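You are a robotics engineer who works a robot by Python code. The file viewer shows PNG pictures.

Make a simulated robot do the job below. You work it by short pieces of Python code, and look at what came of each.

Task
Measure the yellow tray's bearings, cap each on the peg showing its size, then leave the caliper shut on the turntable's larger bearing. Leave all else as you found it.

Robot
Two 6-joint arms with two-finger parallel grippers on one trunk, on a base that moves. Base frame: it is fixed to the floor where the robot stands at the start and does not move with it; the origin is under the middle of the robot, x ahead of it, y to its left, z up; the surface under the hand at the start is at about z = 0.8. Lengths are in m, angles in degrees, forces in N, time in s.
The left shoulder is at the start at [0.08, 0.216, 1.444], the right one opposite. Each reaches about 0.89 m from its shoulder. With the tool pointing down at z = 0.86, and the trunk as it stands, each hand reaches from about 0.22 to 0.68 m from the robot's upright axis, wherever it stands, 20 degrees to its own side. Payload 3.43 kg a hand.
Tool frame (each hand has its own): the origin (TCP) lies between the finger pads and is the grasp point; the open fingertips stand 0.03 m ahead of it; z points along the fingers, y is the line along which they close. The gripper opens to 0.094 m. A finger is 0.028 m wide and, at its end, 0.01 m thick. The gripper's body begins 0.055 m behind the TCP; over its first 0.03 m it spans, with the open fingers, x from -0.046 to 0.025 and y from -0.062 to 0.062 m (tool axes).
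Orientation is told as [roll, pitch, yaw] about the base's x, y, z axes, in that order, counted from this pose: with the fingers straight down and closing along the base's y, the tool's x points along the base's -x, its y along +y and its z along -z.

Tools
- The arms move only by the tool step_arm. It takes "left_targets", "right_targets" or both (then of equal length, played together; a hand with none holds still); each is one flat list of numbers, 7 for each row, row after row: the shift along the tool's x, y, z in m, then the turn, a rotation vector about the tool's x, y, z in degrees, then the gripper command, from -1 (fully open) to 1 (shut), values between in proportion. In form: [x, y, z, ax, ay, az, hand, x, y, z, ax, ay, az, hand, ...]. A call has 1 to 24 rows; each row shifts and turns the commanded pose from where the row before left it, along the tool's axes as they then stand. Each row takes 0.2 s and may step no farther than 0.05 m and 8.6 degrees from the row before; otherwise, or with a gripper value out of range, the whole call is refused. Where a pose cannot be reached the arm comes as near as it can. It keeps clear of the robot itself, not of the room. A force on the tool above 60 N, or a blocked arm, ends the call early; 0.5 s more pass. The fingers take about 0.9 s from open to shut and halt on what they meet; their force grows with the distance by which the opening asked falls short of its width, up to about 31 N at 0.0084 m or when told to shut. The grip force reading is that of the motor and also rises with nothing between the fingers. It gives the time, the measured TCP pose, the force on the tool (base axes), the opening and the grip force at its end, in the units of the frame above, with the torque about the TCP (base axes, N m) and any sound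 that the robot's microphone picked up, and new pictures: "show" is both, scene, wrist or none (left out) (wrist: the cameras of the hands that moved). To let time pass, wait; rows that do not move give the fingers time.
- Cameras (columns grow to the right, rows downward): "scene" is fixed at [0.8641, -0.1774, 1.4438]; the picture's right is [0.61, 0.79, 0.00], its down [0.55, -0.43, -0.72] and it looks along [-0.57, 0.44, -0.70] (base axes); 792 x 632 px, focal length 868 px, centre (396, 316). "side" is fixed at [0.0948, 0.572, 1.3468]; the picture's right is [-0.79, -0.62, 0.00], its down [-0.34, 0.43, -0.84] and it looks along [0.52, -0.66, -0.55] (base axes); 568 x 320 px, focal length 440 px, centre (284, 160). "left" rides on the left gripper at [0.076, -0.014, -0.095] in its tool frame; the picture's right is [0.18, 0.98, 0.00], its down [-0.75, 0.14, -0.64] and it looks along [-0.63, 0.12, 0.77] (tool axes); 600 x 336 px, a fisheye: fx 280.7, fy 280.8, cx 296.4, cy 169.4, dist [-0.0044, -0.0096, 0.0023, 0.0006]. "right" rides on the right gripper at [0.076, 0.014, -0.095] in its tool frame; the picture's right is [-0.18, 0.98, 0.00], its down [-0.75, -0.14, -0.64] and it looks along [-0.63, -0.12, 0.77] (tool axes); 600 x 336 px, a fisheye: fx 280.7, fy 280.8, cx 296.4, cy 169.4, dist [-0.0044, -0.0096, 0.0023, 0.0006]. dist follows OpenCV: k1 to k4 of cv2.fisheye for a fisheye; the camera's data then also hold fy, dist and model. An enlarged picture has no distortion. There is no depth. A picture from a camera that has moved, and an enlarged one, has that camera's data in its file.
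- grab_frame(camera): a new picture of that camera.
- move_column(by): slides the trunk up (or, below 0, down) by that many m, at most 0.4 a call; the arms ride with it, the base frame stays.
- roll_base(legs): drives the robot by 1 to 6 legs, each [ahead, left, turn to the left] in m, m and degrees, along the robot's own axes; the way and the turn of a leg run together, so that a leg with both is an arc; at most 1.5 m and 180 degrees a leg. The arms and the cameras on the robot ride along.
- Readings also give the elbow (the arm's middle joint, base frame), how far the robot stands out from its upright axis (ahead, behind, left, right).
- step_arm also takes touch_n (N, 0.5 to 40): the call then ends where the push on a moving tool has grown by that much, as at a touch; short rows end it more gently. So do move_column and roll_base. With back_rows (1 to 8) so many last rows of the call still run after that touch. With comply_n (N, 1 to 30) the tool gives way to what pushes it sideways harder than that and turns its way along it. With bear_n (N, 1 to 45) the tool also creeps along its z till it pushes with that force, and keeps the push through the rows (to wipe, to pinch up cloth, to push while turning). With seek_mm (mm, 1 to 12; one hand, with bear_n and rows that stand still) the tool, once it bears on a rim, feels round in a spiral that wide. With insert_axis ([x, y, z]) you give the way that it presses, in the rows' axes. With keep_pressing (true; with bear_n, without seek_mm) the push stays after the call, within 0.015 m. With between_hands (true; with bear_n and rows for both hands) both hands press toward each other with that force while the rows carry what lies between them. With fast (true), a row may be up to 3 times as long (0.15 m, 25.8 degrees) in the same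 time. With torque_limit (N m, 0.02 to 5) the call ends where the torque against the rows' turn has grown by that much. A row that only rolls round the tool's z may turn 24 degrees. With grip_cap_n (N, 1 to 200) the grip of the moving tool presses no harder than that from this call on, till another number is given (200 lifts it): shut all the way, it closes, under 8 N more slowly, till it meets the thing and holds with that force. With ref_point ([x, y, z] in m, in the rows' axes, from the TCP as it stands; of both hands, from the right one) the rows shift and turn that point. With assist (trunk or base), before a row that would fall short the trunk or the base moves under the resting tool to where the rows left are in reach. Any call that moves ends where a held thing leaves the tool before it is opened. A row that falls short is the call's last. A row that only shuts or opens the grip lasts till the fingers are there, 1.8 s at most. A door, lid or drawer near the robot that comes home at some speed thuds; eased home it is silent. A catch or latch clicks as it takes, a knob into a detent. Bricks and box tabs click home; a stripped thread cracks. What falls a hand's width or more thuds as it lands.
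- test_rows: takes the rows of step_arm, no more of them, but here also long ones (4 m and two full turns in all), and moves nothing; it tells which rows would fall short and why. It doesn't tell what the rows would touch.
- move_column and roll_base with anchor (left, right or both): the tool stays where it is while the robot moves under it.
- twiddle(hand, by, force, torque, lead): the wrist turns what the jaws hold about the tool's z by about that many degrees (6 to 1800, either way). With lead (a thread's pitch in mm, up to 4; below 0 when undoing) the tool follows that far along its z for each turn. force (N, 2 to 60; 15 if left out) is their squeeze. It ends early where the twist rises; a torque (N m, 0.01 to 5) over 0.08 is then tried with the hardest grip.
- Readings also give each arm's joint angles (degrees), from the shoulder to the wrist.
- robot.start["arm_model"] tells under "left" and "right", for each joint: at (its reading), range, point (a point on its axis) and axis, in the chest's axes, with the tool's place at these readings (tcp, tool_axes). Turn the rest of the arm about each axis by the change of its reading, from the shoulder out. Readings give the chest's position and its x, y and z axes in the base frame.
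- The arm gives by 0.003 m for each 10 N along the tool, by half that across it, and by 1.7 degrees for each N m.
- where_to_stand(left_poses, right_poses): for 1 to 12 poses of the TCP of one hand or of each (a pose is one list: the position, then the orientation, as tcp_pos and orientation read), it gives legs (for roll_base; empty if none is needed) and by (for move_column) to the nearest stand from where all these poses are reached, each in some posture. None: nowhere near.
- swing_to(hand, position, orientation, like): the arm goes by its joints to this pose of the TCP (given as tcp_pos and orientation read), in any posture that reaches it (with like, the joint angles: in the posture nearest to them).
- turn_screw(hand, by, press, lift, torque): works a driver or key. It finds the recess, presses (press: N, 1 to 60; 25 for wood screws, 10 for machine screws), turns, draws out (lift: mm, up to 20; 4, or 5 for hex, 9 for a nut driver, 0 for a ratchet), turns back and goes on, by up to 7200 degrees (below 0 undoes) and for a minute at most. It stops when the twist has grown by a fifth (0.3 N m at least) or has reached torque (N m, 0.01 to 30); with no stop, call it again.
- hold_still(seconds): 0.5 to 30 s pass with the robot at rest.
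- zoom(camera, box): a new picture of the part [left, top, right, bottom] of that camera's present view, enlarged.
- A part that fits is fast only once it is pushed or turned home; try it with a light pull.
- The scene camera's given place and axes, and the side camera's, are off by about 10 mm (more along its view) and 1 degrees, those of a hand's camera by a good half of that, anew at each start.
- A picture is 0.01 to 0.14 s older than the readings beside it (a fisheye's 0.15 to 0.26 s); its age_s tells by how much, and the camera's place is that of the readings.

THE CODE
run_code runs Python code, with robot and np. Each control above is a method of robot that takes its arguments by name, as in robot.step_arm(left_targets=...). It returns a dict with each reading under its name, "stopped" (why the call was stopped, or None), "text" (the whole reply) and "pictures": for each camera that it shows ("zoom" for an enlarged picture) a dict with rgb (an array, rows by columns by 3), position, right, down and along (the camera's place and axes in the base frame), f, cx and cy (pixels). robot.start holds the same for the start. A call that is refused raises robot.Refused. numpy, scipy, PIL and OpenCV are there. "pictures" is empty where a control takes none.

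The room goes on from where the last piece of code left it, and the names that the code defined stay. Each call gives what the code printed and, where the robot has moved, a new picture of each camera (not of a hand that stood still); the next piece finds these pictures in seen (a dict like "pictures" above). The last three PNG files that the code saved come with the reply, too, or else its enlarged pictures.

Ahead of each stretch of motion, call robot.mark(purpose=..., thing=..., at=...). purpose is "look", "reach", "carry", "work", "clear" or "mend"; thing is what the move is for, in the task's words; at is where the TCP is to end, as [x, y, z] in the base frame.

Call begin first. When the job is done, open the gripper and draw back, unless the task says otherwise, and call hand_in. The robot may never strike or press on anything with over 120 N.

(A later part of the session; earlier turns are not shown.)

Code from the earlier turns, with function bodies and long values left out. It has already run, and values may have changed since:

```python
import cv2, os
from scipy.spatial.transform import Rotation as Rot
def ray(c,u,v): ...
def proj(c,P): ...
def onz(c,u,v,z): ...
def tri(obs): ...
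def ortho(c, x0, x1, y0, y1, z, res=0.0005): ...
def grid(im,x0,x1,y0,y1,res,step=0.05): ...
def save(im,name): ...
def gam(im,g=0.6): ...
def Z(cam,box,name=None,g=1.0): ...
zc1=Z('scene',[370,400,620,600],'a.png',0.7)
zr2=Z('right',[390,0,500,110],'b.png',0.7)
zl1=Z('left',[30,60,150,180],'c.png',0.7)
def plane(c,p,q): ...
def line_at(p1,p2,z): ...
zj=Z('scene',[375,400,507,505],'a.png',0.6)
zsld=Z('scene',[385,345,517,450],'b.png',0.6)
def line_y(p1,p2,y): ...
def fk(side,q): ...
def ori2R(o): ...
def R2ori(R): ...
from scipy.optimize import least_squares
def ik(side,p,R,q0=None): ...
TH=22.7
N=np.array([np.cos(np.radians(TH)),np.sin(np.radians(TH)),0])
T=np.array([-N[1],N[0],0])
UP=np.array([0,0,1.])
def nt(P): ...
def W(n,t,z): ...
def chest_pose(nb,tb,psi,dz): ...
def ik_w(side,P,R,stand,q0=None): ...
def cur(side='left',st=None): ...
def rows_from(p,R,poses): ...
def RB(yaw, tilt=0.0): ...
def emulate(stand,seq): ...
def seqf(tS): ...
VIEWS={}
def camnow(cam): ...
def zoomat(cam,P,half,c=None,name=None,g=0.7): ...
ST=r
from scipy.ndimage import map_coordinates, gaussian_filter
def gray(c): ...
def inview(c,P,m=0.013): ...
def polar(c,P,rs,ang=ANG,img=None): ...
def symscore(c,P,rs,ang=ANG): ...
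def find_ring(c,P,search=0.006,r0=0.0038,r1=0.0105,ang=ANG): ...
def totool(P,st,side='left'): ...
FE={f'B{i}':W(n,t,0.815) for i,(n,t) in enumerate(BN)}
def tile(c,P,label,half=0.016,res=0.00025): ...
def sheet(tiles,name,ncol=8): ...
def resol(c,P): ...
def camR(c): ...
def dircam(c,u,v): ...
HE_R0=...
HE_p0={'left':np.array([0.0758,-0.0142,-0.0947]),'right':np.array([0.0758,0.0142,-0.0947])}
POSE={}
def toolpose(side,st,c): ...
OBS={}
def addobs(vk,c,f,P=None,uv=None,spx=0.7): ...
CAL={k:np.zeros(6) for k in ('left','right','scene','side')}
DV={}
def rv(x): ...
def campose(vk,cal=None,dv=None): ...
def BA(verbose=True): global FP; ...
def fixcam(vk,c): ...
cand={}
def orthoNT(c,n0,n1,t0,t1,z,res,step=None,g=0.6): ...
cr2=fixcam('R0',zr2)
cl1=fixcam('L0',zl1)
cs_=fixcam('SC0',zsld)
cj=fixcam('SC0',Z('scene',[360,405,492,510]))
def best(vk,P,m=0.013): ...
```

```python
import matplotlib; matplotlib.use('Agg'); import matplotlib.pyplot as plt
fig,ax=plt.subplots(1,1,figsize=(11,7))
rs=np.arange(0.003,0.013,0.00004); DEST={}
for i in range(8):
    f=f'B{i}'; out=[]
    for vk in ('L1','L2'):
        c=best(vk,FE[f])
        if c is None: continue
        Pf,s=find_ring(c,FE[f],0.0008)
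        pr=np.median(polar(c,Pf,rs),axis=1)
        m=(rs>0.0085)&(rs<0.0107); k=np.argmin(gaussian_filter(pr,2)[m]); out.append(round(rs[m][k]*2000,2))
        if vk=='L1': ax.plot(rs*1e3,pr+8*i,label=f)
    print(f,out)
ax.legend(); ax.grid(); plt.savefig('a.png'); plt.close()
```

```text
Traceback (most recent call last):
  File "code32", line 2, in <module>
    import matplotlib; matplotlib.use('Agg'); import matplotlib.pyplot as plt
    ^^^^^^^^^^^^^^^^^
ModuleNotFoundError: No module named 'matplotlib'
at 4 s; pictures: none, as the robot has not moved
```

```python
rs=np.arange(0.003,0.013,0.00002); DEST={}
def groove(c,P):
    Pf,s=find_ring(c,P,0.0008)
    pr=gaussian_filter(polar(c,Pf,rs).mean(1),3)
    m=(rs>0.0085)&(rs<0.0106); d2=np.gradient(np.gradient(gaussian_filter(pr,5))); k=np.argmax(d2[m]); return round(float(rs[m][k]*2000),2)
for i in range(8):
    f=f'B{i}'; print(f,[groove(best(vk,FE[f]),FE[f]) for vk in ('L1','L2') if best(vk,FE[f]) is not None])
print('608',groove(best('SC0',FE['T608']),FE['T608']),'B4 scene',groove(best('SC0',FE['B4']),FE['B4']))
# caps: silhouette fit
def redness(c):
    im=c['rgb'].astype(float); r_,g_,b_=im[...,0],im[...,1],im[...,2]
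    return gaussian_filter((r_-g_)/(r_+g_+10),0.5)
def cap_outline(c,P,rt,rb,h,n=120):
    a=np.linspace(0,2*np.pi,n,endpoint=False); e=np.stack([np.cos(a),np.sin(a),0*a],1)
    uv=proj(c,np.vstack([P+rt*e,P+rb*e-h*UP])).astype(np.float32)
    return cv2.convexHull(uv)[:,0,:]
def cap_contour(c,P):
    R_=redness(c); m=(R_>0.22).astype(np.uint8); n_,lab=cv2.connectedComponents(m)
    u,v=proj(c,P-0.004*UP); l=lab[int(round(v)),int(round(u))]
    if l==0: return None
    k=4; big=cv2.resize(R_.astype(np.float32),None,fx=k,fy=k,interpolation=cv2.INTER_LINEAR)
    mk=cv2.resize(cv2.dilate((lab==l).astype(np.uint8),np.ones((3,3),np.uint8)),None,fx=k,fy=k,interpolation=cv2.INTER_NEAREST)
    cs,_=cv2.findContours(((big>0.22)&(mk>0)).astype(np.uint8),cv2.RETR_EXTERNAL,cv2.CHAIN_APPROX_NONE)
    ct=(max(cs,key=len)[:,0,:]+0.5)/k-0.5
    return ct[::max(1,len(ct)//80)]
def sdist(hull,pts): return np.array([cv2.pointPolygonTest(hull,(float(x),float(y)),True) for x,y in pts])
CN=[(0.848,-0.157),(0.805,-0.092),(0.839,-0.103),(0.808,0.020),(0.842,0.023),(0.886,0.013),(0.796,0.075),(0.891,0.085)]
dat=[]
for i,(n_,t_) in enumerate(CN):
    P=W(n_,t_,0.815); FE[f'C{i}']=P
    for vk in ('L1','L2','SD1','SC0','R0','L0'):
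        c=best(vk,P,0.012)
        if c is None: continue
        ct=cap_contour(c,P)
        if ct is not None: dat.append((i,vk,c,ct))
print([(i,vk) for i,vk,_,_ in dat])
def fcap(x):
    rt,rb,h,z=x[:4]
    return np.concatenate([sdist(cap_outline(c,W(x[4+2*i],x[5+2*i],z),rt,rb,h),ct) for i,vk,c,ct in dat])
s=least_squares(fcap,np.r_[0.007,0.0075,0.011,0.815,np.array(CN).ravel()],loss='soft_l1',f_scale=0.7,diff_step=None,x_scale=0.001,jac='3-point') if False else None
def numjac(f,h=3e-5):
    def J(x):
        f0=f(x); return np.stack([(f(x+h*e)-f0)/h for e in np.eye(len(x))],1)
    return J
s=least_squares(fcap,np.r_[0.007,0.0075,0.011,0.815,np.array(CN).ravel()],jac=numjac(fcap),loss='soft_l1',f_scale=0.7,x_scale=0.001,max_nfev=25)
print(s.x[:4],s.x[4:].reshape(-1,2),np.median(np.abs(s.fun)))
CAPG=s.x[:3].copy()
for i in range(8): FE[f'C{i}']=W(s.x[4+2*i],s.x[5+2*i],s.x[3])
```

```text
B0 [19.84, 19.84]
B1 [18.64, 19.0]
B2 [19.48, 19.48]
B3 [18.32, 18.36]
B4 [18.08, 18.04]
B5 [19.2, 19.24]
B6 [17.92, 17.72]
B7 [19.96]
608 18.84 B4 scene 17.96
[(0, 'L1'), (0, 'L2'), (0, 'SD1'), (1, 'L1'), (1, 'L2'), (1, 'SD1'), (1, 'SC0'), (1, 'R0'), (2, 'L1'), (2, 'L2'), (2, 'SD1'), (2, 'R0'), (3, 'L1'), (3, 'SD1'), (3, 'SC0'), (3, 'R0'), (3, 'L0'), (4, 'L1'), (4, 'SD1'), (4, 'R0'), (5, 'L1'), (5, 'L2'), (5, 'SD1'), (5, 'R0'), (6, 'SD1'), (6, 'SC0'), (6, 'R0'), (6, 'L0'), (7, 'SD1'), (7, 'R0')]
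[0.0077 0.0079 0.0113 0.8163] [[ 0.8499 -0.1576]
 [ 0.8054 -0.0932]
 [ 0.8395 -0.1032]
 [ 0.8082  0.0185]
 [ 0.8422  0.0217]
 [ 0.8862  0.013 ]
 [ 0.7975  0.0737]
 [ 0.8933  0.0851]] 0.35512654360145823
at 4 s; pictures: none, as the robot has not moved
```

```python
from scipy.interpolate import BSpline
GAP0=0.094
def g_of(gap): return float(np.clip(1-2*gap/GAP0,-1,1))
CMD={'p':POSE['L2'][1]+DV['L2'][:3],'R':rv(DV['L2'][3:])@POSE['L2'][2],'gap':0.094}
def state6(p=None,R=None):
    p=CMD['p'] if p is None else p; R=CMD['R'] if R is None else R
    o=R2ori(R); return np.r_[nt(p+0.03*R[:,2]),o[2]-TH,-o[1],CMD['gap']]
def pose6(v):
    R=RB(v[3],v[4]); return W(*v[:3])-0.03*R[:,2],R,g_of(v[5])
def plan(ctrl,vmax=0.044,wmax=8.0,nmin=2,acc=0.45):
    C=np.array([state6()]+[np.array(c,float) for c in ctrl]); k=min(2,len(C)-1)
    kn=np.r_[[0]*k,np.linspace(0,1,len(C)-k+1),[1]*k]
    D=BSpline(kn,C,k)(np.linspace(0,1,600)); d=np.diff(D,axis=0)
    tcp=np.array([pose6(v)[0] for v in D[::1]])
    cost=np.maximum(np.linalg.norm(np.diff(tcp,axis=0),axis=1)/vmax,np.hypot(d[:,3],d[:,4])/wmax)+1e-9
    s=np.r_[0,np.cumsum(cost)]; L=s[-1]
    n=nmin
    while True:
        i=np.arange(n); w=np.minimum(1,np.minimum(acc*(i+0.8),acc*0.75*(n-i-0.3)))
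        if w.sum()>=L: break
        n+=1
    ss=np.cumsum(w)/w.sum()*L
    return [np.array([np.interp(x,s,D[:,j]) for j in range(6)]) for x in ss]
LOG=[]
def run(vs,verbose=True,**kw):
    global ST
    poses=[pose6(v) for v in vs]
    rows=rows_from(CMD['p'],CMD['R'],poses)
    r=robot.step_arm(left_targets=rows,**kw); ST=r
    p,R=cur('left',r); CMD['gap']=float(vs[-1][5])
    if r['stopped'] is None and not kw.get('bear_n'):
        CMD['p'],CMD['R']=poses[-1][0],poses[-1][1]
    else:
        CMD['p'],CMD['R']=p,R
    tip=nt(p+0.03*R[:,2]); LOG.append((np.array(vs[-1]),tip,r['stopped']))
    if verbose:
        F=np.array(r['left_wrist_force'])
        print(f"t={r['time_s']} rows={len(vs)} tip",tip,'err mm',np.round((tip-np.array(vs[-1][:3]))*1e3,1),'ori',r['left_orientation'],'F(ntz)',np.round(nt(F),1),'gap',r['left_finger_gap'],'gf',r['left_gripper_force'],'stop',r['stopped'],'trunk',r['chest position'][2])
        extra=[l for l in r['text'].split('\n') if not any(l.startswith(k) for k in ('time_s','left_','right_','trunk travel','robot x','stands out','chest '))]
        if any(extra): print('   ',' | '.join(extra))
    return r
def mark(purpose,thing,v): robot.mark(purpose=purpose,thing=thing,at=[round(float(x),4) for x in pose6(v)[0]])
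def test(vs): return robot.test_rows(left_targets=rows_from(CMD['p'],CMD['R'],[pose6(v) for v in vs]))['text']
print(state6())
b=nt(FE['B0'])
vs=plan([(0.79,-0.205,0.89,-15,4,0.04),(b[0],b[1],0.828,0,5,0.030)])
print(np.array(vs)); print(test(vs))
mark('reach',"a bearing of the yellow tray",vs[-1]); r=run(vs)
```

```text
[  0.7257  -0.235    0.9046 -67.1044   0.0532   0.094 ]
[[  0.729   -0.2334   0.9038 -64.3878   0.2589   0.0912]
 [  0.7365  -0.2299   0.9017 -58.2754   0.721    0.0849]
 [  0.7457  -0.2256   0.8984 -50.729    1.2898   0.0772]
 [  0.7548  -0.2213   0.8942 -43.1826   1.8566   0.0696]
 [  0.7638  -0.217    0.8889 -35.6359   2.4208   0.062 ]
 [  0.7727  -0.2128   0.8822 -28.089    2.9816   0.0547]
 [  0.7814  -0.2086   0.8736 -20.5417   3.5379   0.0475]
 [  0.7897  -0.2044   0.8621 -12.994    4.0876   0.0405]
 [  0.7969  -0.2007   0.8476  -6.1154   4.5788   0.0346]
 [  0.8011  -0.1985   0.8348  -1.7838   4.8796   0.0312]
 [  0.8027  -0.1976   0.828    0.       5.       0.03  ]]
every row is in reach
t=7.0 rows=11 tip [ 0.8023 -0.1981  0.8261] err mm [-0.4 -0.5 -1.9] ori [0.1, -4.8, 22.7] F(ntz) [-0.1  0.1 -0.5] gap 0.0311 gf 0.1 stop None trunk 1.3889
    left joints allow a turn about the tool's z of: [210.0, -130.0]
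at 7 s; pictures: scene, left, side
```

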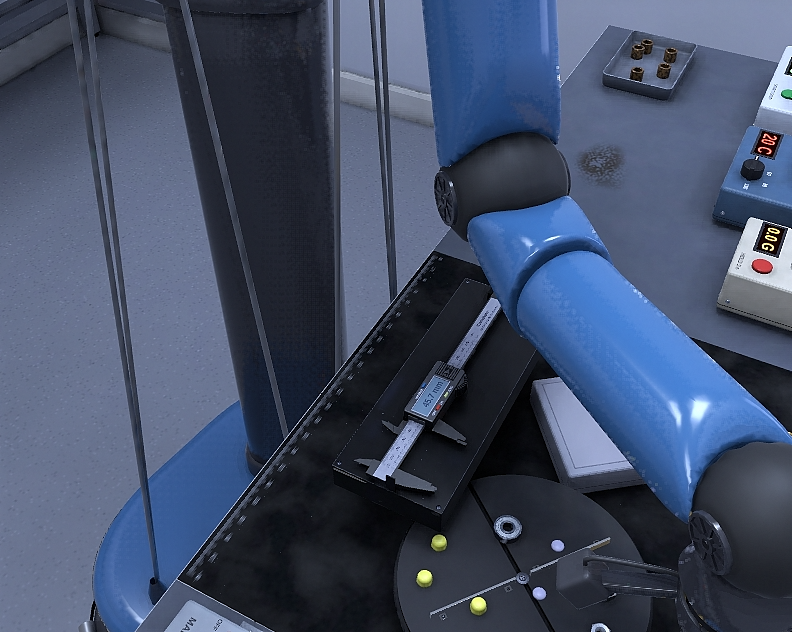

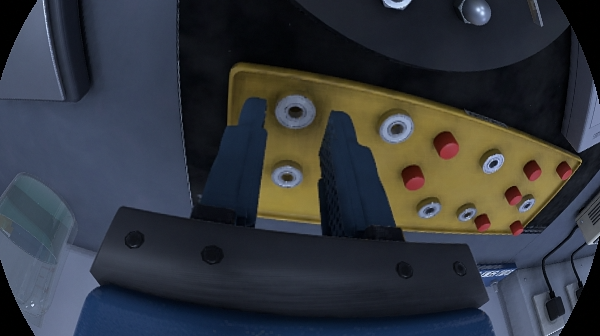

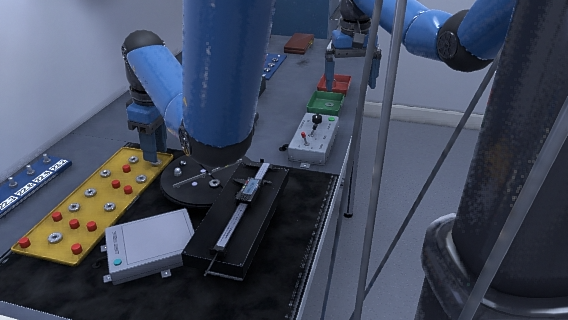

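```python
def newview(vk):
    c=camnow('left'); p,R=toolpose('left',ST,c)
    POSE[vk]=('left',p,R); DV[vk]=np.zeros(6); VIEWS[vk]=[c]; return c
def zf(vk,P,rad=0.017,name=None,g=0.8):
    c=fixcam(vk,VIEWS[vk][0]); d=np.linalg.norm(P-c['position'])
    u,v=proj(c,P); half=max(12,rad/d*281)
    if not(0<u<600 and -25<v<336): return None
    u=np.clip(u,half,600-half); v=np.clip(v,half,336-half)
    z=Z('left',[u-half,v-half,u+half,v+half],name,g); VIEWS[vk].append(z); return fixcam(vk,z)
def addrings(vk,feats,name='t.png',minscore=5):
    tiles=[]
    for f in feats:
        c=zf(vk,FE[f])
        if c is None or not inview(c,FE[f],0.011 if f[0]!='s' else 0.003): print('no view',f); continue
        if f[0]=='s': Pf,s=find_ring(c,FE[f],0.0028,0.001,0.003); ok=s>1.5
        else: Pf,s=find_ring(c,FE[f],0.0036); ok=s>minscore
        tiles.append(tile(c,Pf,f'{vk} {f} {s:.1f}'))
        if ok: addobs(vk,c,f,Pf,spx=max(0.7,c['f']/1000))
    if tiles: sheet(tiles,name)
newview('L3'); addrings('L3',['B0','B1','B2','B3','B4','B5','B7'])
BA()
zg=Z('left',[235,80,365,210],'a.png',0.7)
```

```text
cost 16.6 nobs 53 worst [(('L2', 'B1'), np.float64(0.7)), (('L3', 'B5'), np.float64(0.4)), (('L1', 'B4'), np.float64(0.4)), (('SD1', 'sD'), np.float64(0.3)), (('L2', 'B2'), np.float64(0.3)), (('L3', 'B4'), np.float64(0.3))]
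left [-1.2  0.9  0.7] [0.05 0.1  0.15] sd [0.6 0.4 0.9] [0.12 0.13 0.1 ]
right [-1.4  2.2  0.5] [ 0.22  0.21 -0.27] sd [1.4 1.3 2.2] [0.23 0.17 0.17]
scene [ 3.2  7.1 10.2] [-0.23  0.77  0.94] sd [2.7 2.4 2.1] [0.16 0.21 0.14]
side [-8.5  4.1  5.4] [-0.4  -0.26  0.04] sd [2.  2.3 2.7] [0.13 0.13 0.13]
fing [0.0138 0.0478]
L0 [-0.6 -0.  -0.2] [-0.    0.01  0.01]
R0 [ 0.1  0.1 -0. ] [-0.    0.    0.01]
L1 [ 1.   0.  -0.9] [-0.01  0.   -0.02]
L2 [-0.9 -0.2  0.6] [ 0.01 -0.01 -0.01]
L3 [0.3 0.1 0.7] [ 0.01 -0.01  0.01]
B0 [ 0.8028 -0.1978  0.8105] 4 [0.8 0.5 1.2]
B1 [ 0.856  -0.1939  0.8105] 4 [0.9 0.6 1.2]
B2 [ 0.8014 -0.135   0.8105] 5 [0.8 0.5 1.2]
B3 [ 0.8845 -0.1322  0.8105] 3 [1.  0.6 1.2]
B4 [ 0.8112 -0.0389  0.8105] 6 [0.8 0.7 1.2]
B5 [ 0.874  -0.067   0.8105] 5 [0.9 0.7 1.2]
B6 [ 0.875  -0.0196  0.8105] 4 [0.9 0.8 1.2]
B7 [0.8529 0.0597 0.8105] 3 [1.  1.  1.2]
T608 [ 0.6315 -0.1264  0.8387] 4 [0.7 0.6 1.2]
T626 [ 0.7011 -0.2083  0.8377] 3 [0.7 0.5 1.4]
sA [ 0.5846 -0.1558  0.8718] 4 [0.7 0.7 1.2]
sB [ 0.4978 -0.156   0.8718] 3 [0.8 0.8 1.2]
sC [0.4976 0.0848 0.8718] 2 [1.  0.9 1.2]
sD [0.5846 0.0848 0.8718] 3 [0.8 0.7 1.2]
at 7 s; pictures: t.png, a.png
```

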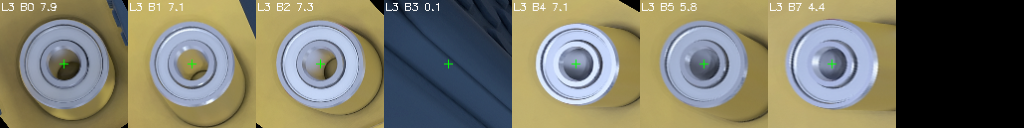

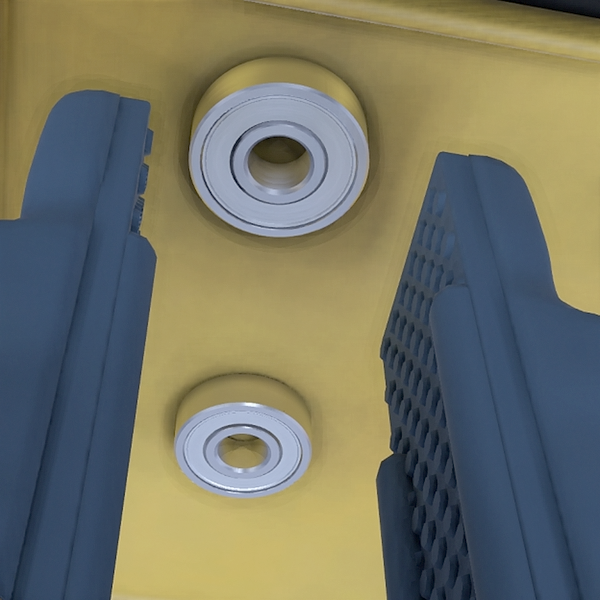

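```python
def toolest(vk): return POSE[vk][1]+DV[vk][:3], rv(DV[vk][3:])@POSE[vk][2]
def tipest(vk):
    p,R=toolest(vk); return nt(p+0.03*R[:,2])
def HE(): return HE_p0['left']+CAL['left'][:3], HE_R0['left']@rv(CAL['left'][3:])
def toolcam(c):
    pc,Rc=HE(); d=dict(c); d.update(position=pc,right=Rc[:,0],down=Rc[:,1],along=Rc[:,2]); return d
print('tip',tipest('L3'),R2ori(toolest('L3')[1]))
tc=toolcam(zg)
for p in [(151,102),(441,152),(380,355)]: print(onz(tc,*p,0.03))
cg=fixcam('L3',zg)
def circ(c,P,r,n=100):
    a=np.linspace(0,2*np.pi,n); return proj(c,P+r*np.stack([np.cos(a),np.sin(a),0*a],1))
def draw(im,uv,col,k=1):
    cv2.polylines(im,[np.round((uv+0.5)*k*16-8).astype(np.int32)],False,col,1,cv2.LINE_AA,4)
c2=best('L3',FE['B0']); im=gam(c2['rgb'],0.8).copy()
P=FE['B0']
draw(im,circ(c2,P,0.01145),(255,0,0)); draw(im,circ(c2,P,0.004),(255,0,0)); draw(im,circ(c2,P-0.007*UP,0.01145),(0,255,0)); draw(im,circ(c2,P-0.007*UP,0.004),(0,255,0))
save(im,'a.png')
```

```text
tip [ 0.8018 -0.1983  0.8268] [ 0.1362 -4.7977 22.74  ]
[ 0.0138 -0.0162  0.03  ]
[0.0137 0.0164 0.03  ]
[-0.0152  0.0163  0.03  ]
at 7 s; pictures: a.png
```

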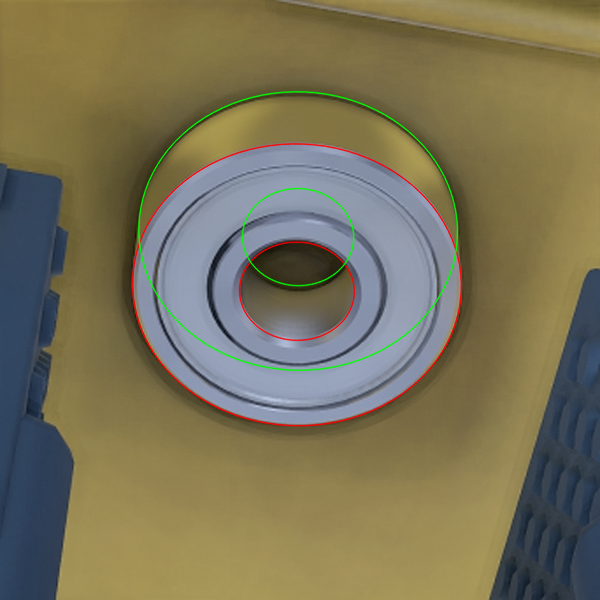

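```python
def sync(vk):
    CMD['p'],CMD['R']=toolest(vk)
sync('L3')
ZF=FE['B0'][2]-0.007   # tray floor
b=nt(FE['B0'])
vs=plan([(b[0],b[1],ZF+0.0021,0,5,0.030)],vmax=0.012)
mark('reach',"a bearing of the yellow tray",vs[-1]); r=run(vs,touch_n=4)
def grip(gap,force=None,n=1,**kw):
    v=state6(); v[5]=gap
    global ST
    if force: kw['grip_cap_n']=force
    r=robot.step_arm(left_targets=[0,0,0,0,0,0,g_of(gap)]*n,**kw); ST=r; CMD['gap']=gap
    p,R=cur('left',r)
    print(f"t={r['time_s']} grip tip",nt(p+0.03*R[:,2]),'F',np.round(nt(r['left_wrist_force']),1),'gap',r['left_finger_gap'],'gf',r['left_gripper_force'],'stop',r['stopped'],extra(r))
    return r
def extra(r): return ' | '.join(l for l in r['text'].split('\n') if l and not any(l.startswith(k) for k in ('time_s','left_','right_','trunk travel','robot x','stands out','chest ','left joints allow')))
if r['stopped'] is None: r=grip(0.0,16)
zg=Z('left',[235,80,365,210],'a.png',0.7)
```

```text
t=8.4 rows=4 tip [ 0.8016 -0.1968  0.8062] err mm [-1.2  1.1  0.6] ori [-0.2, -4.9, 22.8] F(ntz) [ 0.4 -0.7  0. ] gap 0.0311 gf 0.1 stop None trunk 1.3889
    left joints allow a turn about the tool's z of: [210.0, -130.0]
t=9.3 grip tip [ 0.8017 -0.1969  0.8061] F [-0.6 -0.3 -0.4] gap 0.0224 gf 15.5 stop None
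at 9 s; pictures: scene, left, side, a.png
```

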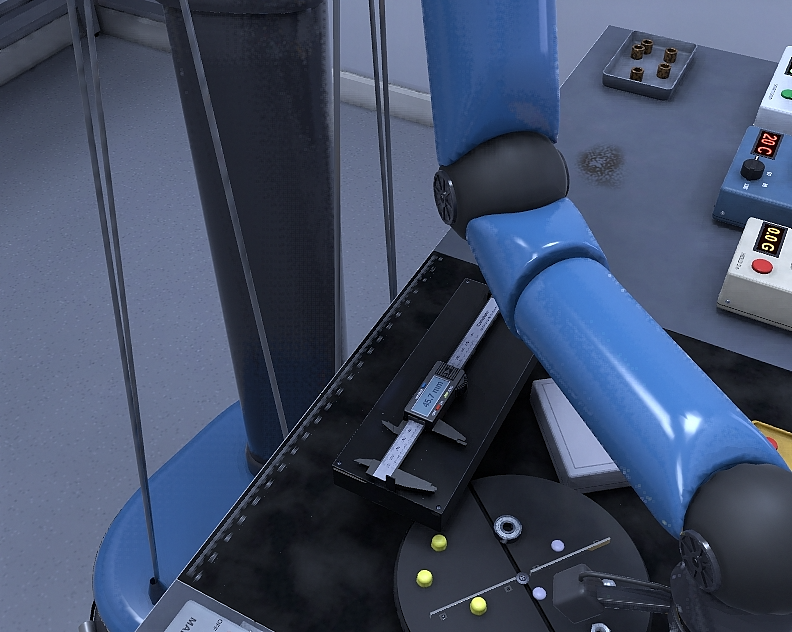

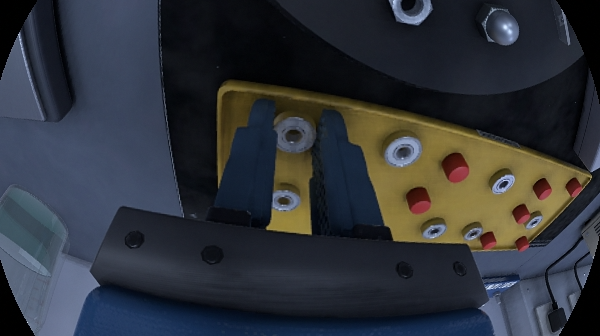

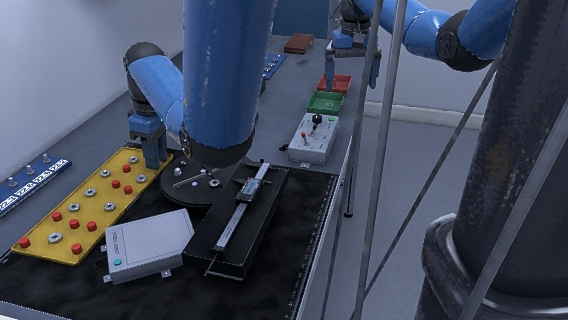

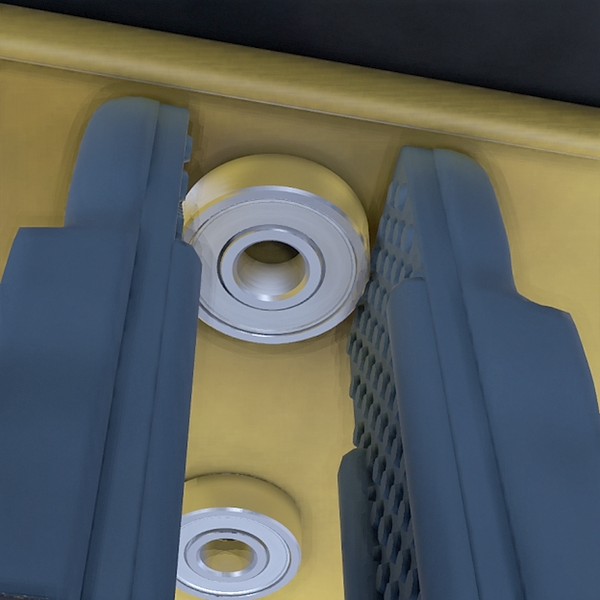

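```python
newview('L4'); addrings('L4',['B1','B2','B4','B5','B7']); BA(False)
print('tip',tipest('L4'),'cmd',state6(),'ztop',FE['B0'][2])
def inhand_ring(vk,ztop):
    p,R=toolest(vk); P=p+0.03*R[:,2]; P[2]=ztop
    c=zf(vk,P,0.018); Pf,s=find_ring(c,P,0.006,0.0038,0.0075)
    return R.T@(Pf-p),Pf,s,c
H,Pf,s,c=inhand_ring('L4',FE['B0'][2]); print('in hand',H,nt(Pf),s)
sync('L4')
ZB=FE['sA'][2]; print('block',ZB)
JN,JT=0.5695,-0.1268
def tocal():
    v=state6()
    return plan([(v[0],v[1],0.86,v[3],5,0),((v[0]+0.62)/2,(v[1]+JT)/2,0.905,-45,6,0),(0.60,JT,0.905,-90,5,0),(JN,JT,0.90,-90,5,0),(JN,JT,0.890,-90,5,0)])
vs=tocal(); print(np.array(vs)); print(test(vs))
```

```text
tip [ 0.8016 -0.1967  0.8059] cmd [ 0.8028 -0.1978  0.8056  0.      5.      0.    ] ztop 0.8106532837243102
in hand [-0.002  -0.0001  0.0254] [ 0.8032 -0.1968  0.8107] 3.6534592923341775
block 0.8719106250229802
[[  0.8006  -0.1963   0.8209  -0.3597   5.0024   0.    ]
 [  0.7908  -0.1926   0.8511  -5.2285   5.1155   0.    ]
 [  0.7755  -0.1867   0.8697 -12.8402   5.2865   0.    ]
 [  0.7602  -0.1808   0.8804 -20.4519   5.4559   0.    ]
 [  0.7447  -0.1749   0.8878 -28.0639   5.6091   0.    ]
 [  0.7287  -0.169    0.8938 -35.6769   5.7073   0.    ]
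 [  0.7121  -0.1631   0.8985 -43.2903   5.7486   0.    ]
 [  0.6949  -0.1572   0.9019 -50.9039   5.7327   0.    ]
 [  0.6771  -0.1513   0.9041 -58.5171   5.6597   0.    ]
 [  0.6588  -0.1453   0.905  -66.1296   5.5295   0.    ]
 [  0.6397  -0.1394   0.9049 -73.7413   5.3613   0.    ]
 [  0.6191  -0.1335   0.9046 -81.353    5.1922   0.    ]
 [  0.5962  -0.1281   0.9037 -88.2892   5.038    0.    ]
 [  0.5738  -0.1268   0.8985 -90.       5.       0.    ]
 [  0.5695  -0.1268   0.89   -90.       5.       0.    ]]
every row is in reach
at 9 s; pictures: scene, side, t.png
```

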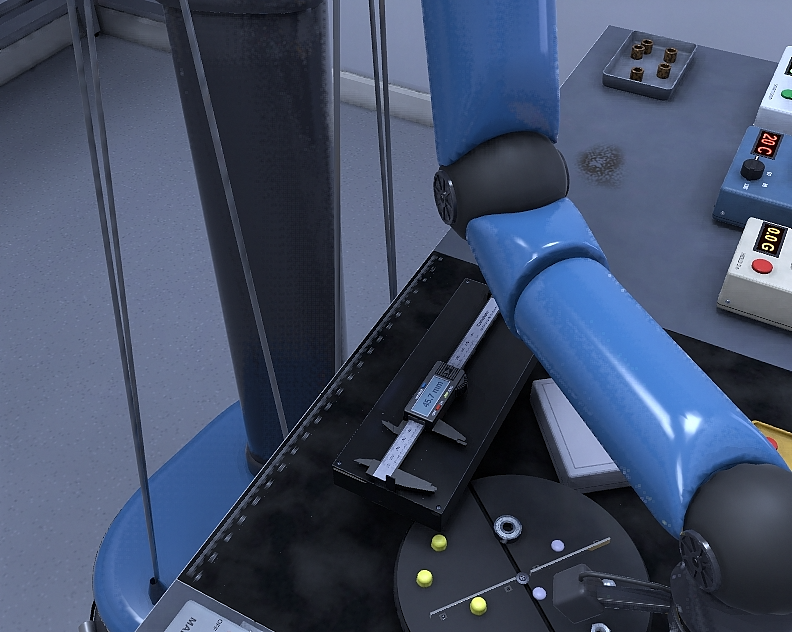

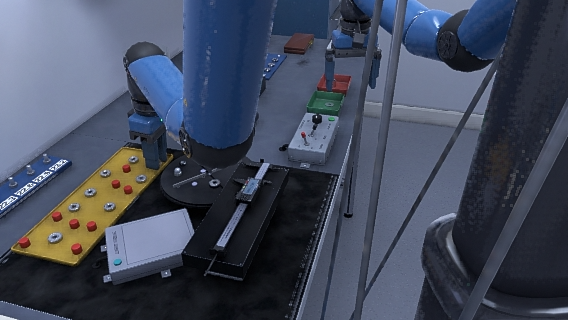

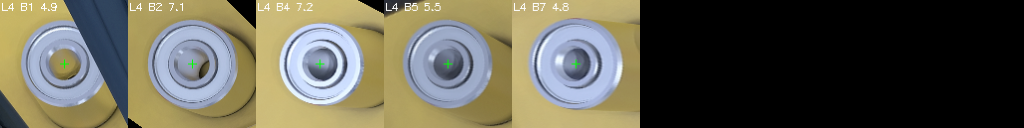

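```python
mark('carry',"the bearing, to the caliper",vs[-1]); r=run(vs)
newview('L5'); addrings('L5',['sA','sB','T608']); BA(False); print('tip',tipest('L5'),R2ori(toolest('L5')[1]),DV['L5'])
zg=Z('left',[215,20,385,190],'a.png',0.6)
zq=Z('scene',[340,400,472,505],'b.png',0.6)
```

```text
t=12.8 rows=15 tip [ 0.5717 -0.127   0.8894] err mm [ 2.2 -0.2 -0.6] ori [-0.2, -4.9, -67.6] F(ntz) [ 0.3 -0.1  0.7] gap 0.0224 gf 14.9 stop None trunk 1.3889
    left joints allow a turn about the tool's z of: [140.0, -200.0]
tip [ 0.5709 -0.1259  0.8899] [ -0.1279  -4.885  -67.5268] [-0.0005  0.0005  0.0004  0.0002 -0.0002 -0.0002]
at 13 s; pictures: scene, left, side, t.png, a.png, b.png
```

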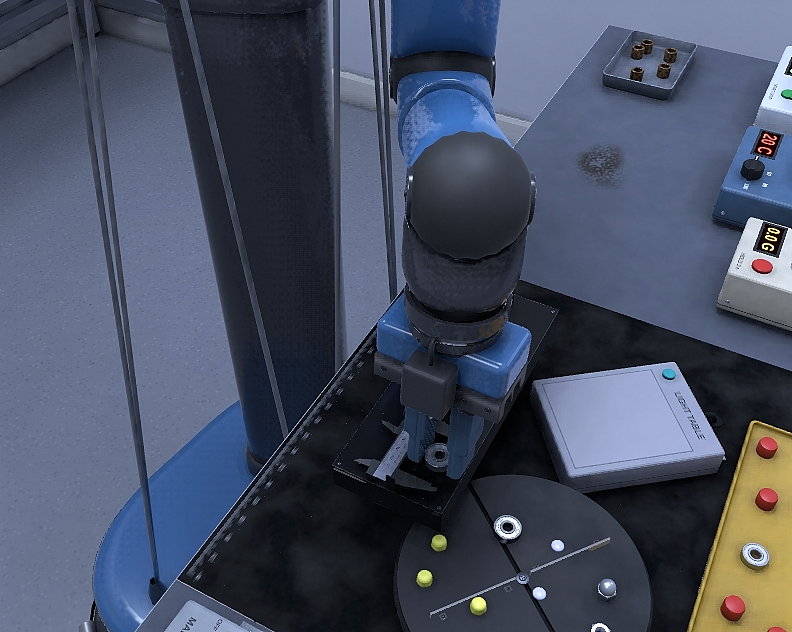

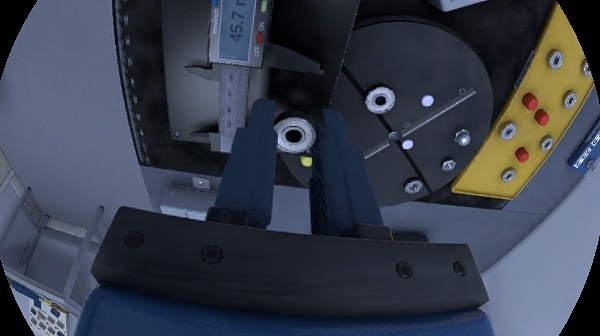

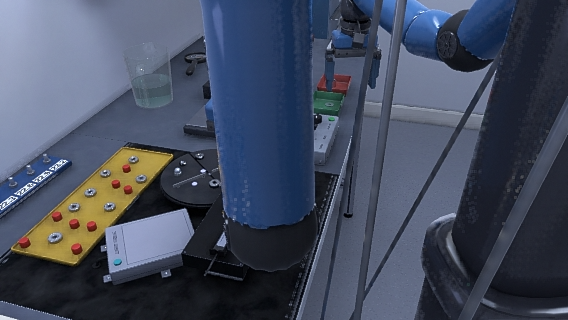

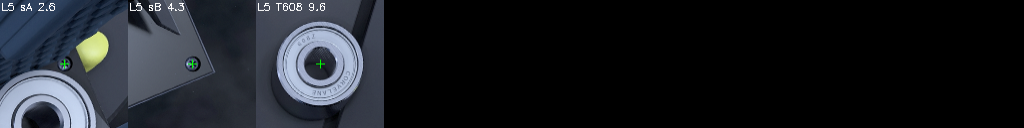

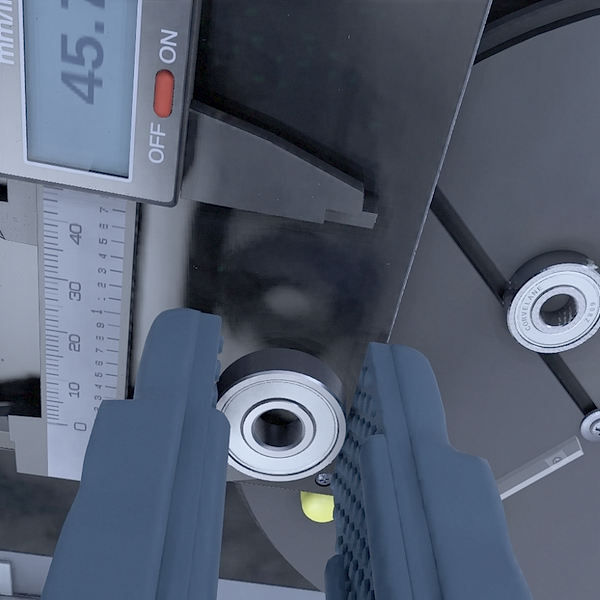

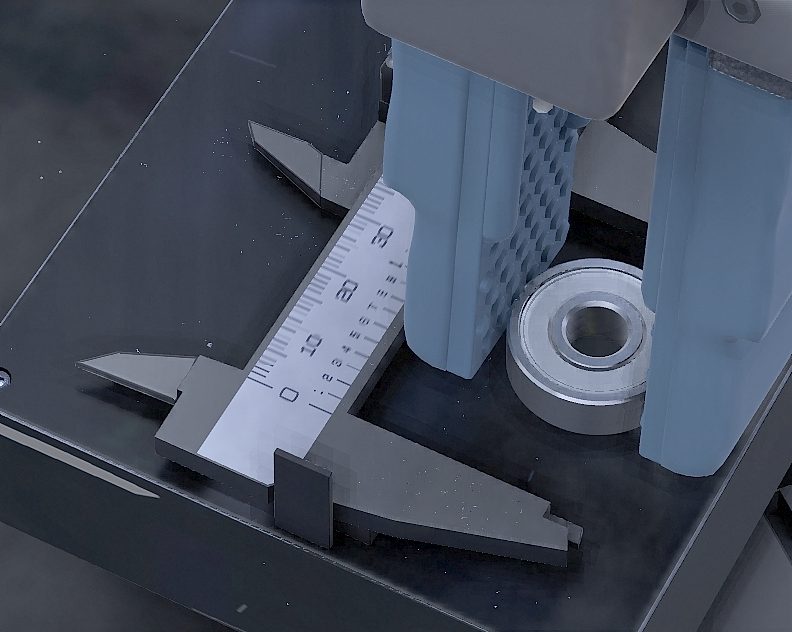

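```python
addrings('L5',['T626','B1','B2','B3','B4','B5'])
p,R=toolest('L5'); Pg=p+R@H
c=zf('L5',Pg); P1,s1=find_ring(c,Pg,0.003,0.0038,0.008); cq=fixcam('SC0',zq); P2,s2=find_ring(cq,Pg,0.003,0.0038,0.008)
print(nt(Pg),nt(P1),s1,nt(P2),s2)
FE['H5']=Pg.copy(); addobs('L5',c,'H5',P1,spx=1.5); addobs('SC0',cq,'H5',P2)
BA(); p,R=toolest('L5'); print('tip',tipest('L5'),'inhand',R.T@(FE['H5']-p),'tip L4',tipest('L4'))
save(orthoNT(fixcam('L5',zg),0.52,0.59,-0.165,-0.08,FE['sA'][2]+0.0073,0.0001,0.005),'a.png')
```

```text
[ 0.5708 -0.1275  0.8946] [ 0.5709 -0.1276  0.8946] 4.045199858461498 [ 0.5707 -0.1277  0.8946] 3.379543589143791
cost 27.8 nobs 67 worst [(('L2', 'B1'), np.float64(0.6)), (('L3', 'B4'), np.float64(0.5)), (('L5', 'B5'), np.float64(0.5)), (('L0', 'sB'), np.float64(0.5)), (('L1', 'B2'), np.float64(0.5)), (('L1', 'B4'), np.float64(0.5))]
left [-1.1  0.5  0.5] [0.02 0.21 0.18] sd [0.5 0.3 0.8] [0.09 0.1  0.09]
right [-2.2  2.2  0.2] [ 0.27  0.22 -0.3 ] sd [1.2 1.2 2.1] [0.22 0.15 0.17]
scene [4.4 7.4 9.8] [-0.2   0.69  0.95] sd [2.1 2.1 1.7] [0.15 0.17 0.11]
side [-8.8  3.1  5.9] [-0.41 -0.26 -0.03] sd [1.8 1.7 2.2] [0.11 0.12 0.1 ]
fing [0.0139 0.0479]
L0 [-0.3 -0.4  0.3] [-0.03  0.01  0.02]
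R0 [ 0.1  0.1 -0. ] [-0.    0.01  0.01]
L1 [ 1.3 -0.2 -1.4] [-0.03  0.01 -0.03]
L2 [-0.5 -0.4  0.2] [-0.01 -0.   -0.01]
L3 [0.7 0.3 0.4] [-0.01 -0.02  0.01]
L4 [-0.7 -0.  -0.4] [-0.   -0.01  0.  ]
L5 [-0.7  0.6  1.1] [ 0.07 -0.07 -0.  ]
B0 [ 0.8029 -0.1979  0.8108] 4 [0.6 0.4 0.9]
B1 [ 0.8561 -0.1939  0.8108] 5 [0.7 0.5 0.9]
B2 [ 0.8015 -0.1352  0.8108] 7 [0.6 0.4 0.9]
B3 [ 0.8845 -0.1322  0.8108] 4 [0.7 0.6 0.9]
B4 [ 0.8112 -0.0391  0.8109] 8 [0.6 0.6 0.9]
B5 [ 0.8739 -0.0671  0.8108] 7 [0.7 0.6 0.9]
B6 [ 0.875  -0.0197  0.8108] 4 [0.7 0.7 0.9]
B7 [0.8528 0.0594 0.8108] 3 [0.8 0.8 0.9]
T608 [ 0.6318 -0.1266  0.8393] 5 [0.5 0.4 0.9]
T626 [ 0.7012 -0.2083  0.8383] 4 [0.6 0.4 1. ]
sA [ 0.585  -0.1561  0.8724] 5 [0.6 0.5 0.9]
sB [ 0.4982 -0.1563  0.8724] 4 [0.6 0.6 0.9]
sC [0.4978 0.0843 0.8724] 2 [0.8 0.8 0.9]
sD [0.5848 0.0843 0.8724] 3 [0.7 0.6 0.9]
H5 [ 0.5708 -0.1276  0.895 ] 2 [0.6 0.5 0.9]
tip [ 0.5708 -0.1256  0.8906] inhand [-0.0023 -0.      0.0257] tip L4 [ 0.8017 -0.1966  0.8057]
at 13 s; pictures: t.png, a.png
```

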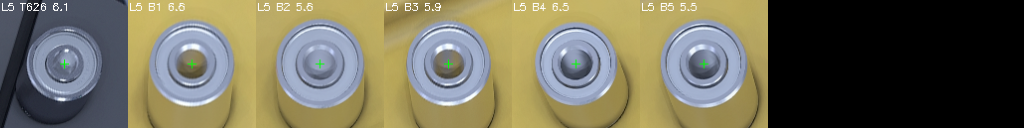

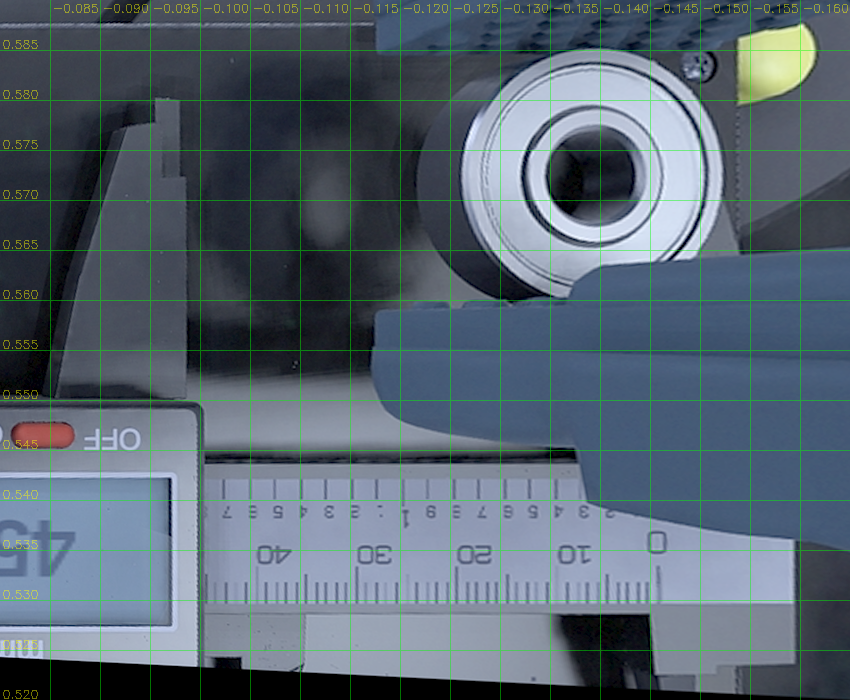

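```python
tc=toolcam(zg)
def onx(c,u,v,x):
    o,d=ray(c,u,v); return o+d*(x-o[0])/d[0]
for p in [(221,317),(187,309),(160,316),(147,335),(138,370),(133,400),(104,401),(370,343),(405,346),(425,358),(440,395),(450,448),(486,459)]: print(p,onx(tc,*p,0.014))
cq=fixcam('SC0',zq)
for p in [(349,414),(548,500)]: print('jaw',nt(onz(cq,*p,0.8797)), nt(onz(cq,*p,0.8805)))
```

```text
(221, 317) [ 0.014  -0.012   0.0295]
(187, 309) [ 0.014  -0.0174  0.0302]
(160, 316) [ 0.014  -0.0212  0.0264]
(147, 335) [ 0.014  -0.0223  0.0198]
(138, 370) [ 0.014  -0.0223  0.0096]
(133, 400) [ 0.014  -0.022   0.0019]
(104, 401) [ 0.014  -0.0255  0.0006]
(370, 343) [0.014  0.0117 0.0292]
(405, 346) [0.014  0.0176 0.0302]
(425, 358) [0.014  0.0205 0.0273]
(440, 395) [0.014  0.0213 0.0163]
(450, 448) [0.014  0.0207 0.0023]
(486, 459) [0.014  0.0255 0.0009]
jaw [ 0.544  -0.1439  0.8797] [ 0.5443 -0.1445  0.8805]
jaw [ 0.5725 -0.1437  0.8797] [ 0.5727 -0.1443  0.8805]
at 13 s; pictures: none, as the robot has not moved
```

```python
sync('L5'); ZB=FE['sA'][2]; JN,JT=0.5700,-0.1272
v=state6(); ztip=v[2]-(FE['H5'][2]-0.007-ZB); print('tip z at touch',ztip)
vs=[np.array([JN,JT,z,-90,5,0]) for z in (v[2]-0.004,v[2]-0.009,ztip+0.003,ztip+0.001,ztip-0.0003)]
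mark('carry',"the bearing, to the caliper",vs[-1]); r=run(vs,touch_n=4)
zq=Z('scene',[340,400,472,505],'b.png',0.6)
def locate(vk,feats,update=False):
    # resection of the present hand pose on known features
    newview(vk); addrings(vk,feats)
    keys=[k for k in OBS if k[0]==vk]
    def f(y):
        p,R=campose(vk,CAL,{vk:y}); out=[]
        for k in keys:
            q=R.T@(FE[k[1]]-p); e=(q/np.linalg.norm(q)-OBS[k][0])/max(OBS[k][1],0.00015/np.linalg.norm(q)); out.append(e/(1+(np.linalg.norm(e)/2.5)**2)**0.25)
        return np.concatenate(out+[y/np.r_[[0.0008]*3,[np.radians(0.08)]*3]])
    s=least_squares(f,np.zeros(6),x_scale=0.001); DV[vk]=s.x
    print(vk,'tip',tipest(vk),'cmd',state6()[:3],'n',len(keys),'cost',round(2*s.cost,1),'ori',np.round(R2ori(toolest(vk)[1])-[0,0,TH],2))
locate('L6',['sB','T608','T626','B2'])
zg=Z('left',[215,20,385,190],'a.png',0.6)
```

```text
tip z at touch 0.8749308076760436
t=14.2 rows=5 tip [ 0.5696 -0.1278  0.8736] err mm [-0.4 -0.6 -1. ] ori [0.1, -4.9, -67.5] F(ntz) [-0.   0.4  0.9] gap 0.0224 gf 14.7 stop None trunk 1.3889
    left joints allow a turn about the tool's z of: [140.0, -200.0]
L6 tip [ 0.5696 -0.128   0.8744] cmd [ 0.57   -0.1272  0.8746] n 4 cost 2.8 ori [ -0.04  -4.93 -90.11]
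at 14 s; pictures: scene, left, side, b.png, t.png, a.png
```

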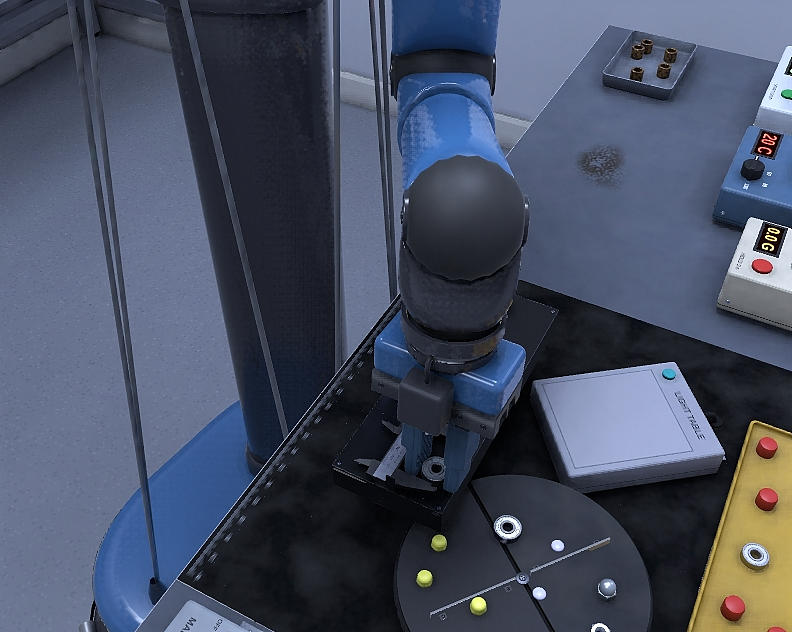

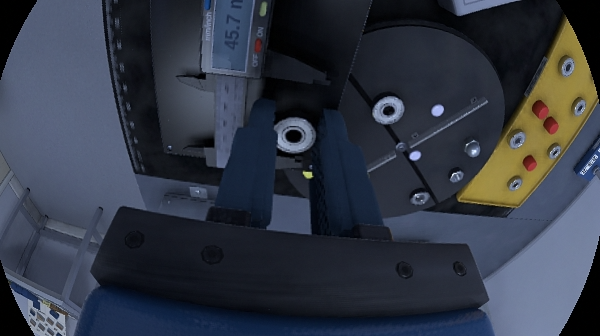

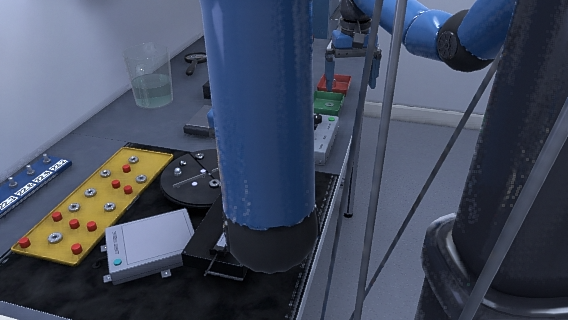

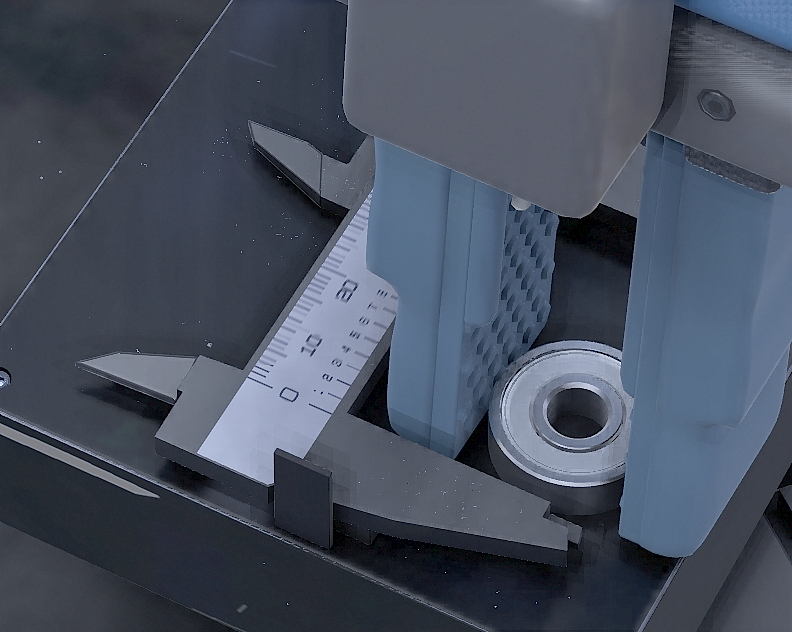

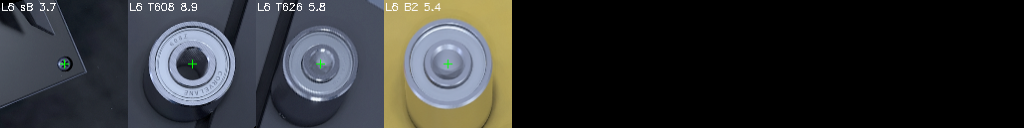

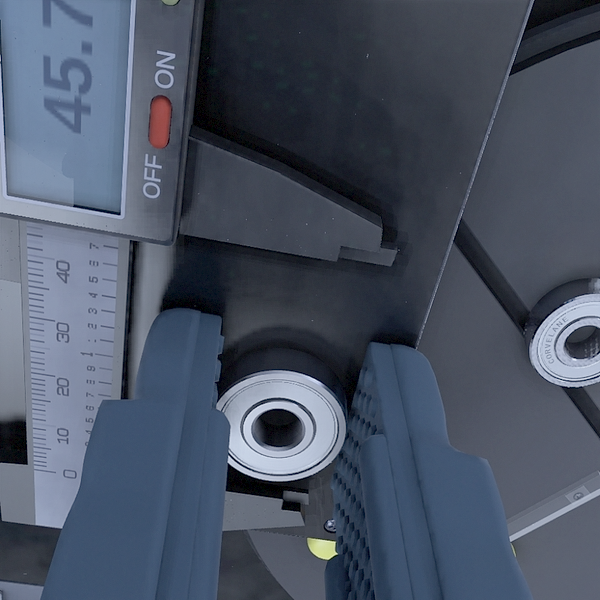

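```python
def blend(vk,w=0.5):
    p,R=toolest(vk); CMD['p']=CMD['p']+w*(p-CMD['p']); CMD['R']=rv(w*Rot.from_matrix(R@CMD['R'].T).as_rotvec())@CMD['R']
blend('L6')
SN=0.5370; ZS=0.8825
def st_of(opening): return -0.0755+(opening-0.0457)
def to_slider(opening):
    v=state6(); tS=st_of(opening)
    return plan([(v[0],v[1],0.901,-90,5,v[5]),((v[0]+SN)/2,(v[1]+tS)/2,0.903,-90,5,0.032),(SN,tS,0.902,-90,5,0.034),(SN,tS,ZS,-90,5,0.034)],vmax=0.018)
mark('clear',"the bearing in the caliper",state6()); r=grip(0.0258)
vs=to_slider(0.0457); print(np.array(vs))
mark('reach',"the caliper's slider",vs[-1]); r=run(vs)
locate('L7',['sA','sB','T608','T626','B2'])
zg=Z('left',[215,20,385,190],'a.png',0.6); zq=Z('scene',[350,370,502,505],'b.png',0.6)
```

```text
t=15.4 grip tip [ 0.5697 -0.1279  0.8734] F [-1.1  1.8  0.8] gap 0.0321 gf 0.0 stop None 
[[  0.5697  -0.1274   0.8803 -90.0422   4.9725   0.0258]
 [  0.5682  -0.1251   0.8929 -90.0169   4.989    0.0264]
 [  0.5617  -0.1148   0.902  -90.       5.       0.0289]
 [  0.5532  -0.1012   0.9026 -90.       5.       0.0315]
 [  0.5446  -0.0876   0.9024 -90.       5.       0.0331]
 [  0.5383  -0.0776   0.8951 -90.       5.       0.0338]
 [  0.5371  -0.0756   0.8863 -90.       5.       0.034 ]
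 [  0.537   -0.0755   0.8825 -90.       5.       0.034 ]]
t=17.5 rows=8 tip [ 0.537  -0.0756  0.8801] err mm [-0.  -0.1 -2.4] ori [0.1, -5.0, -67.4] F(ntz) [-0.7  0.1  0.5] gap 0.0339 gf 0.1 stop None trunk 1.3889
    left joints allow a turn about the tool's z of: [140.0, -190.0]
L7 tip [ 0.5372 -0.0756  0.8816] cmd [ 0.537  -0.0755  0.8825] n 3 cost 3.6 ori [  0.11  -5.03 -90.01]
at 18 s; pictures: scene, left, side, t.png, a.png, b.png
```

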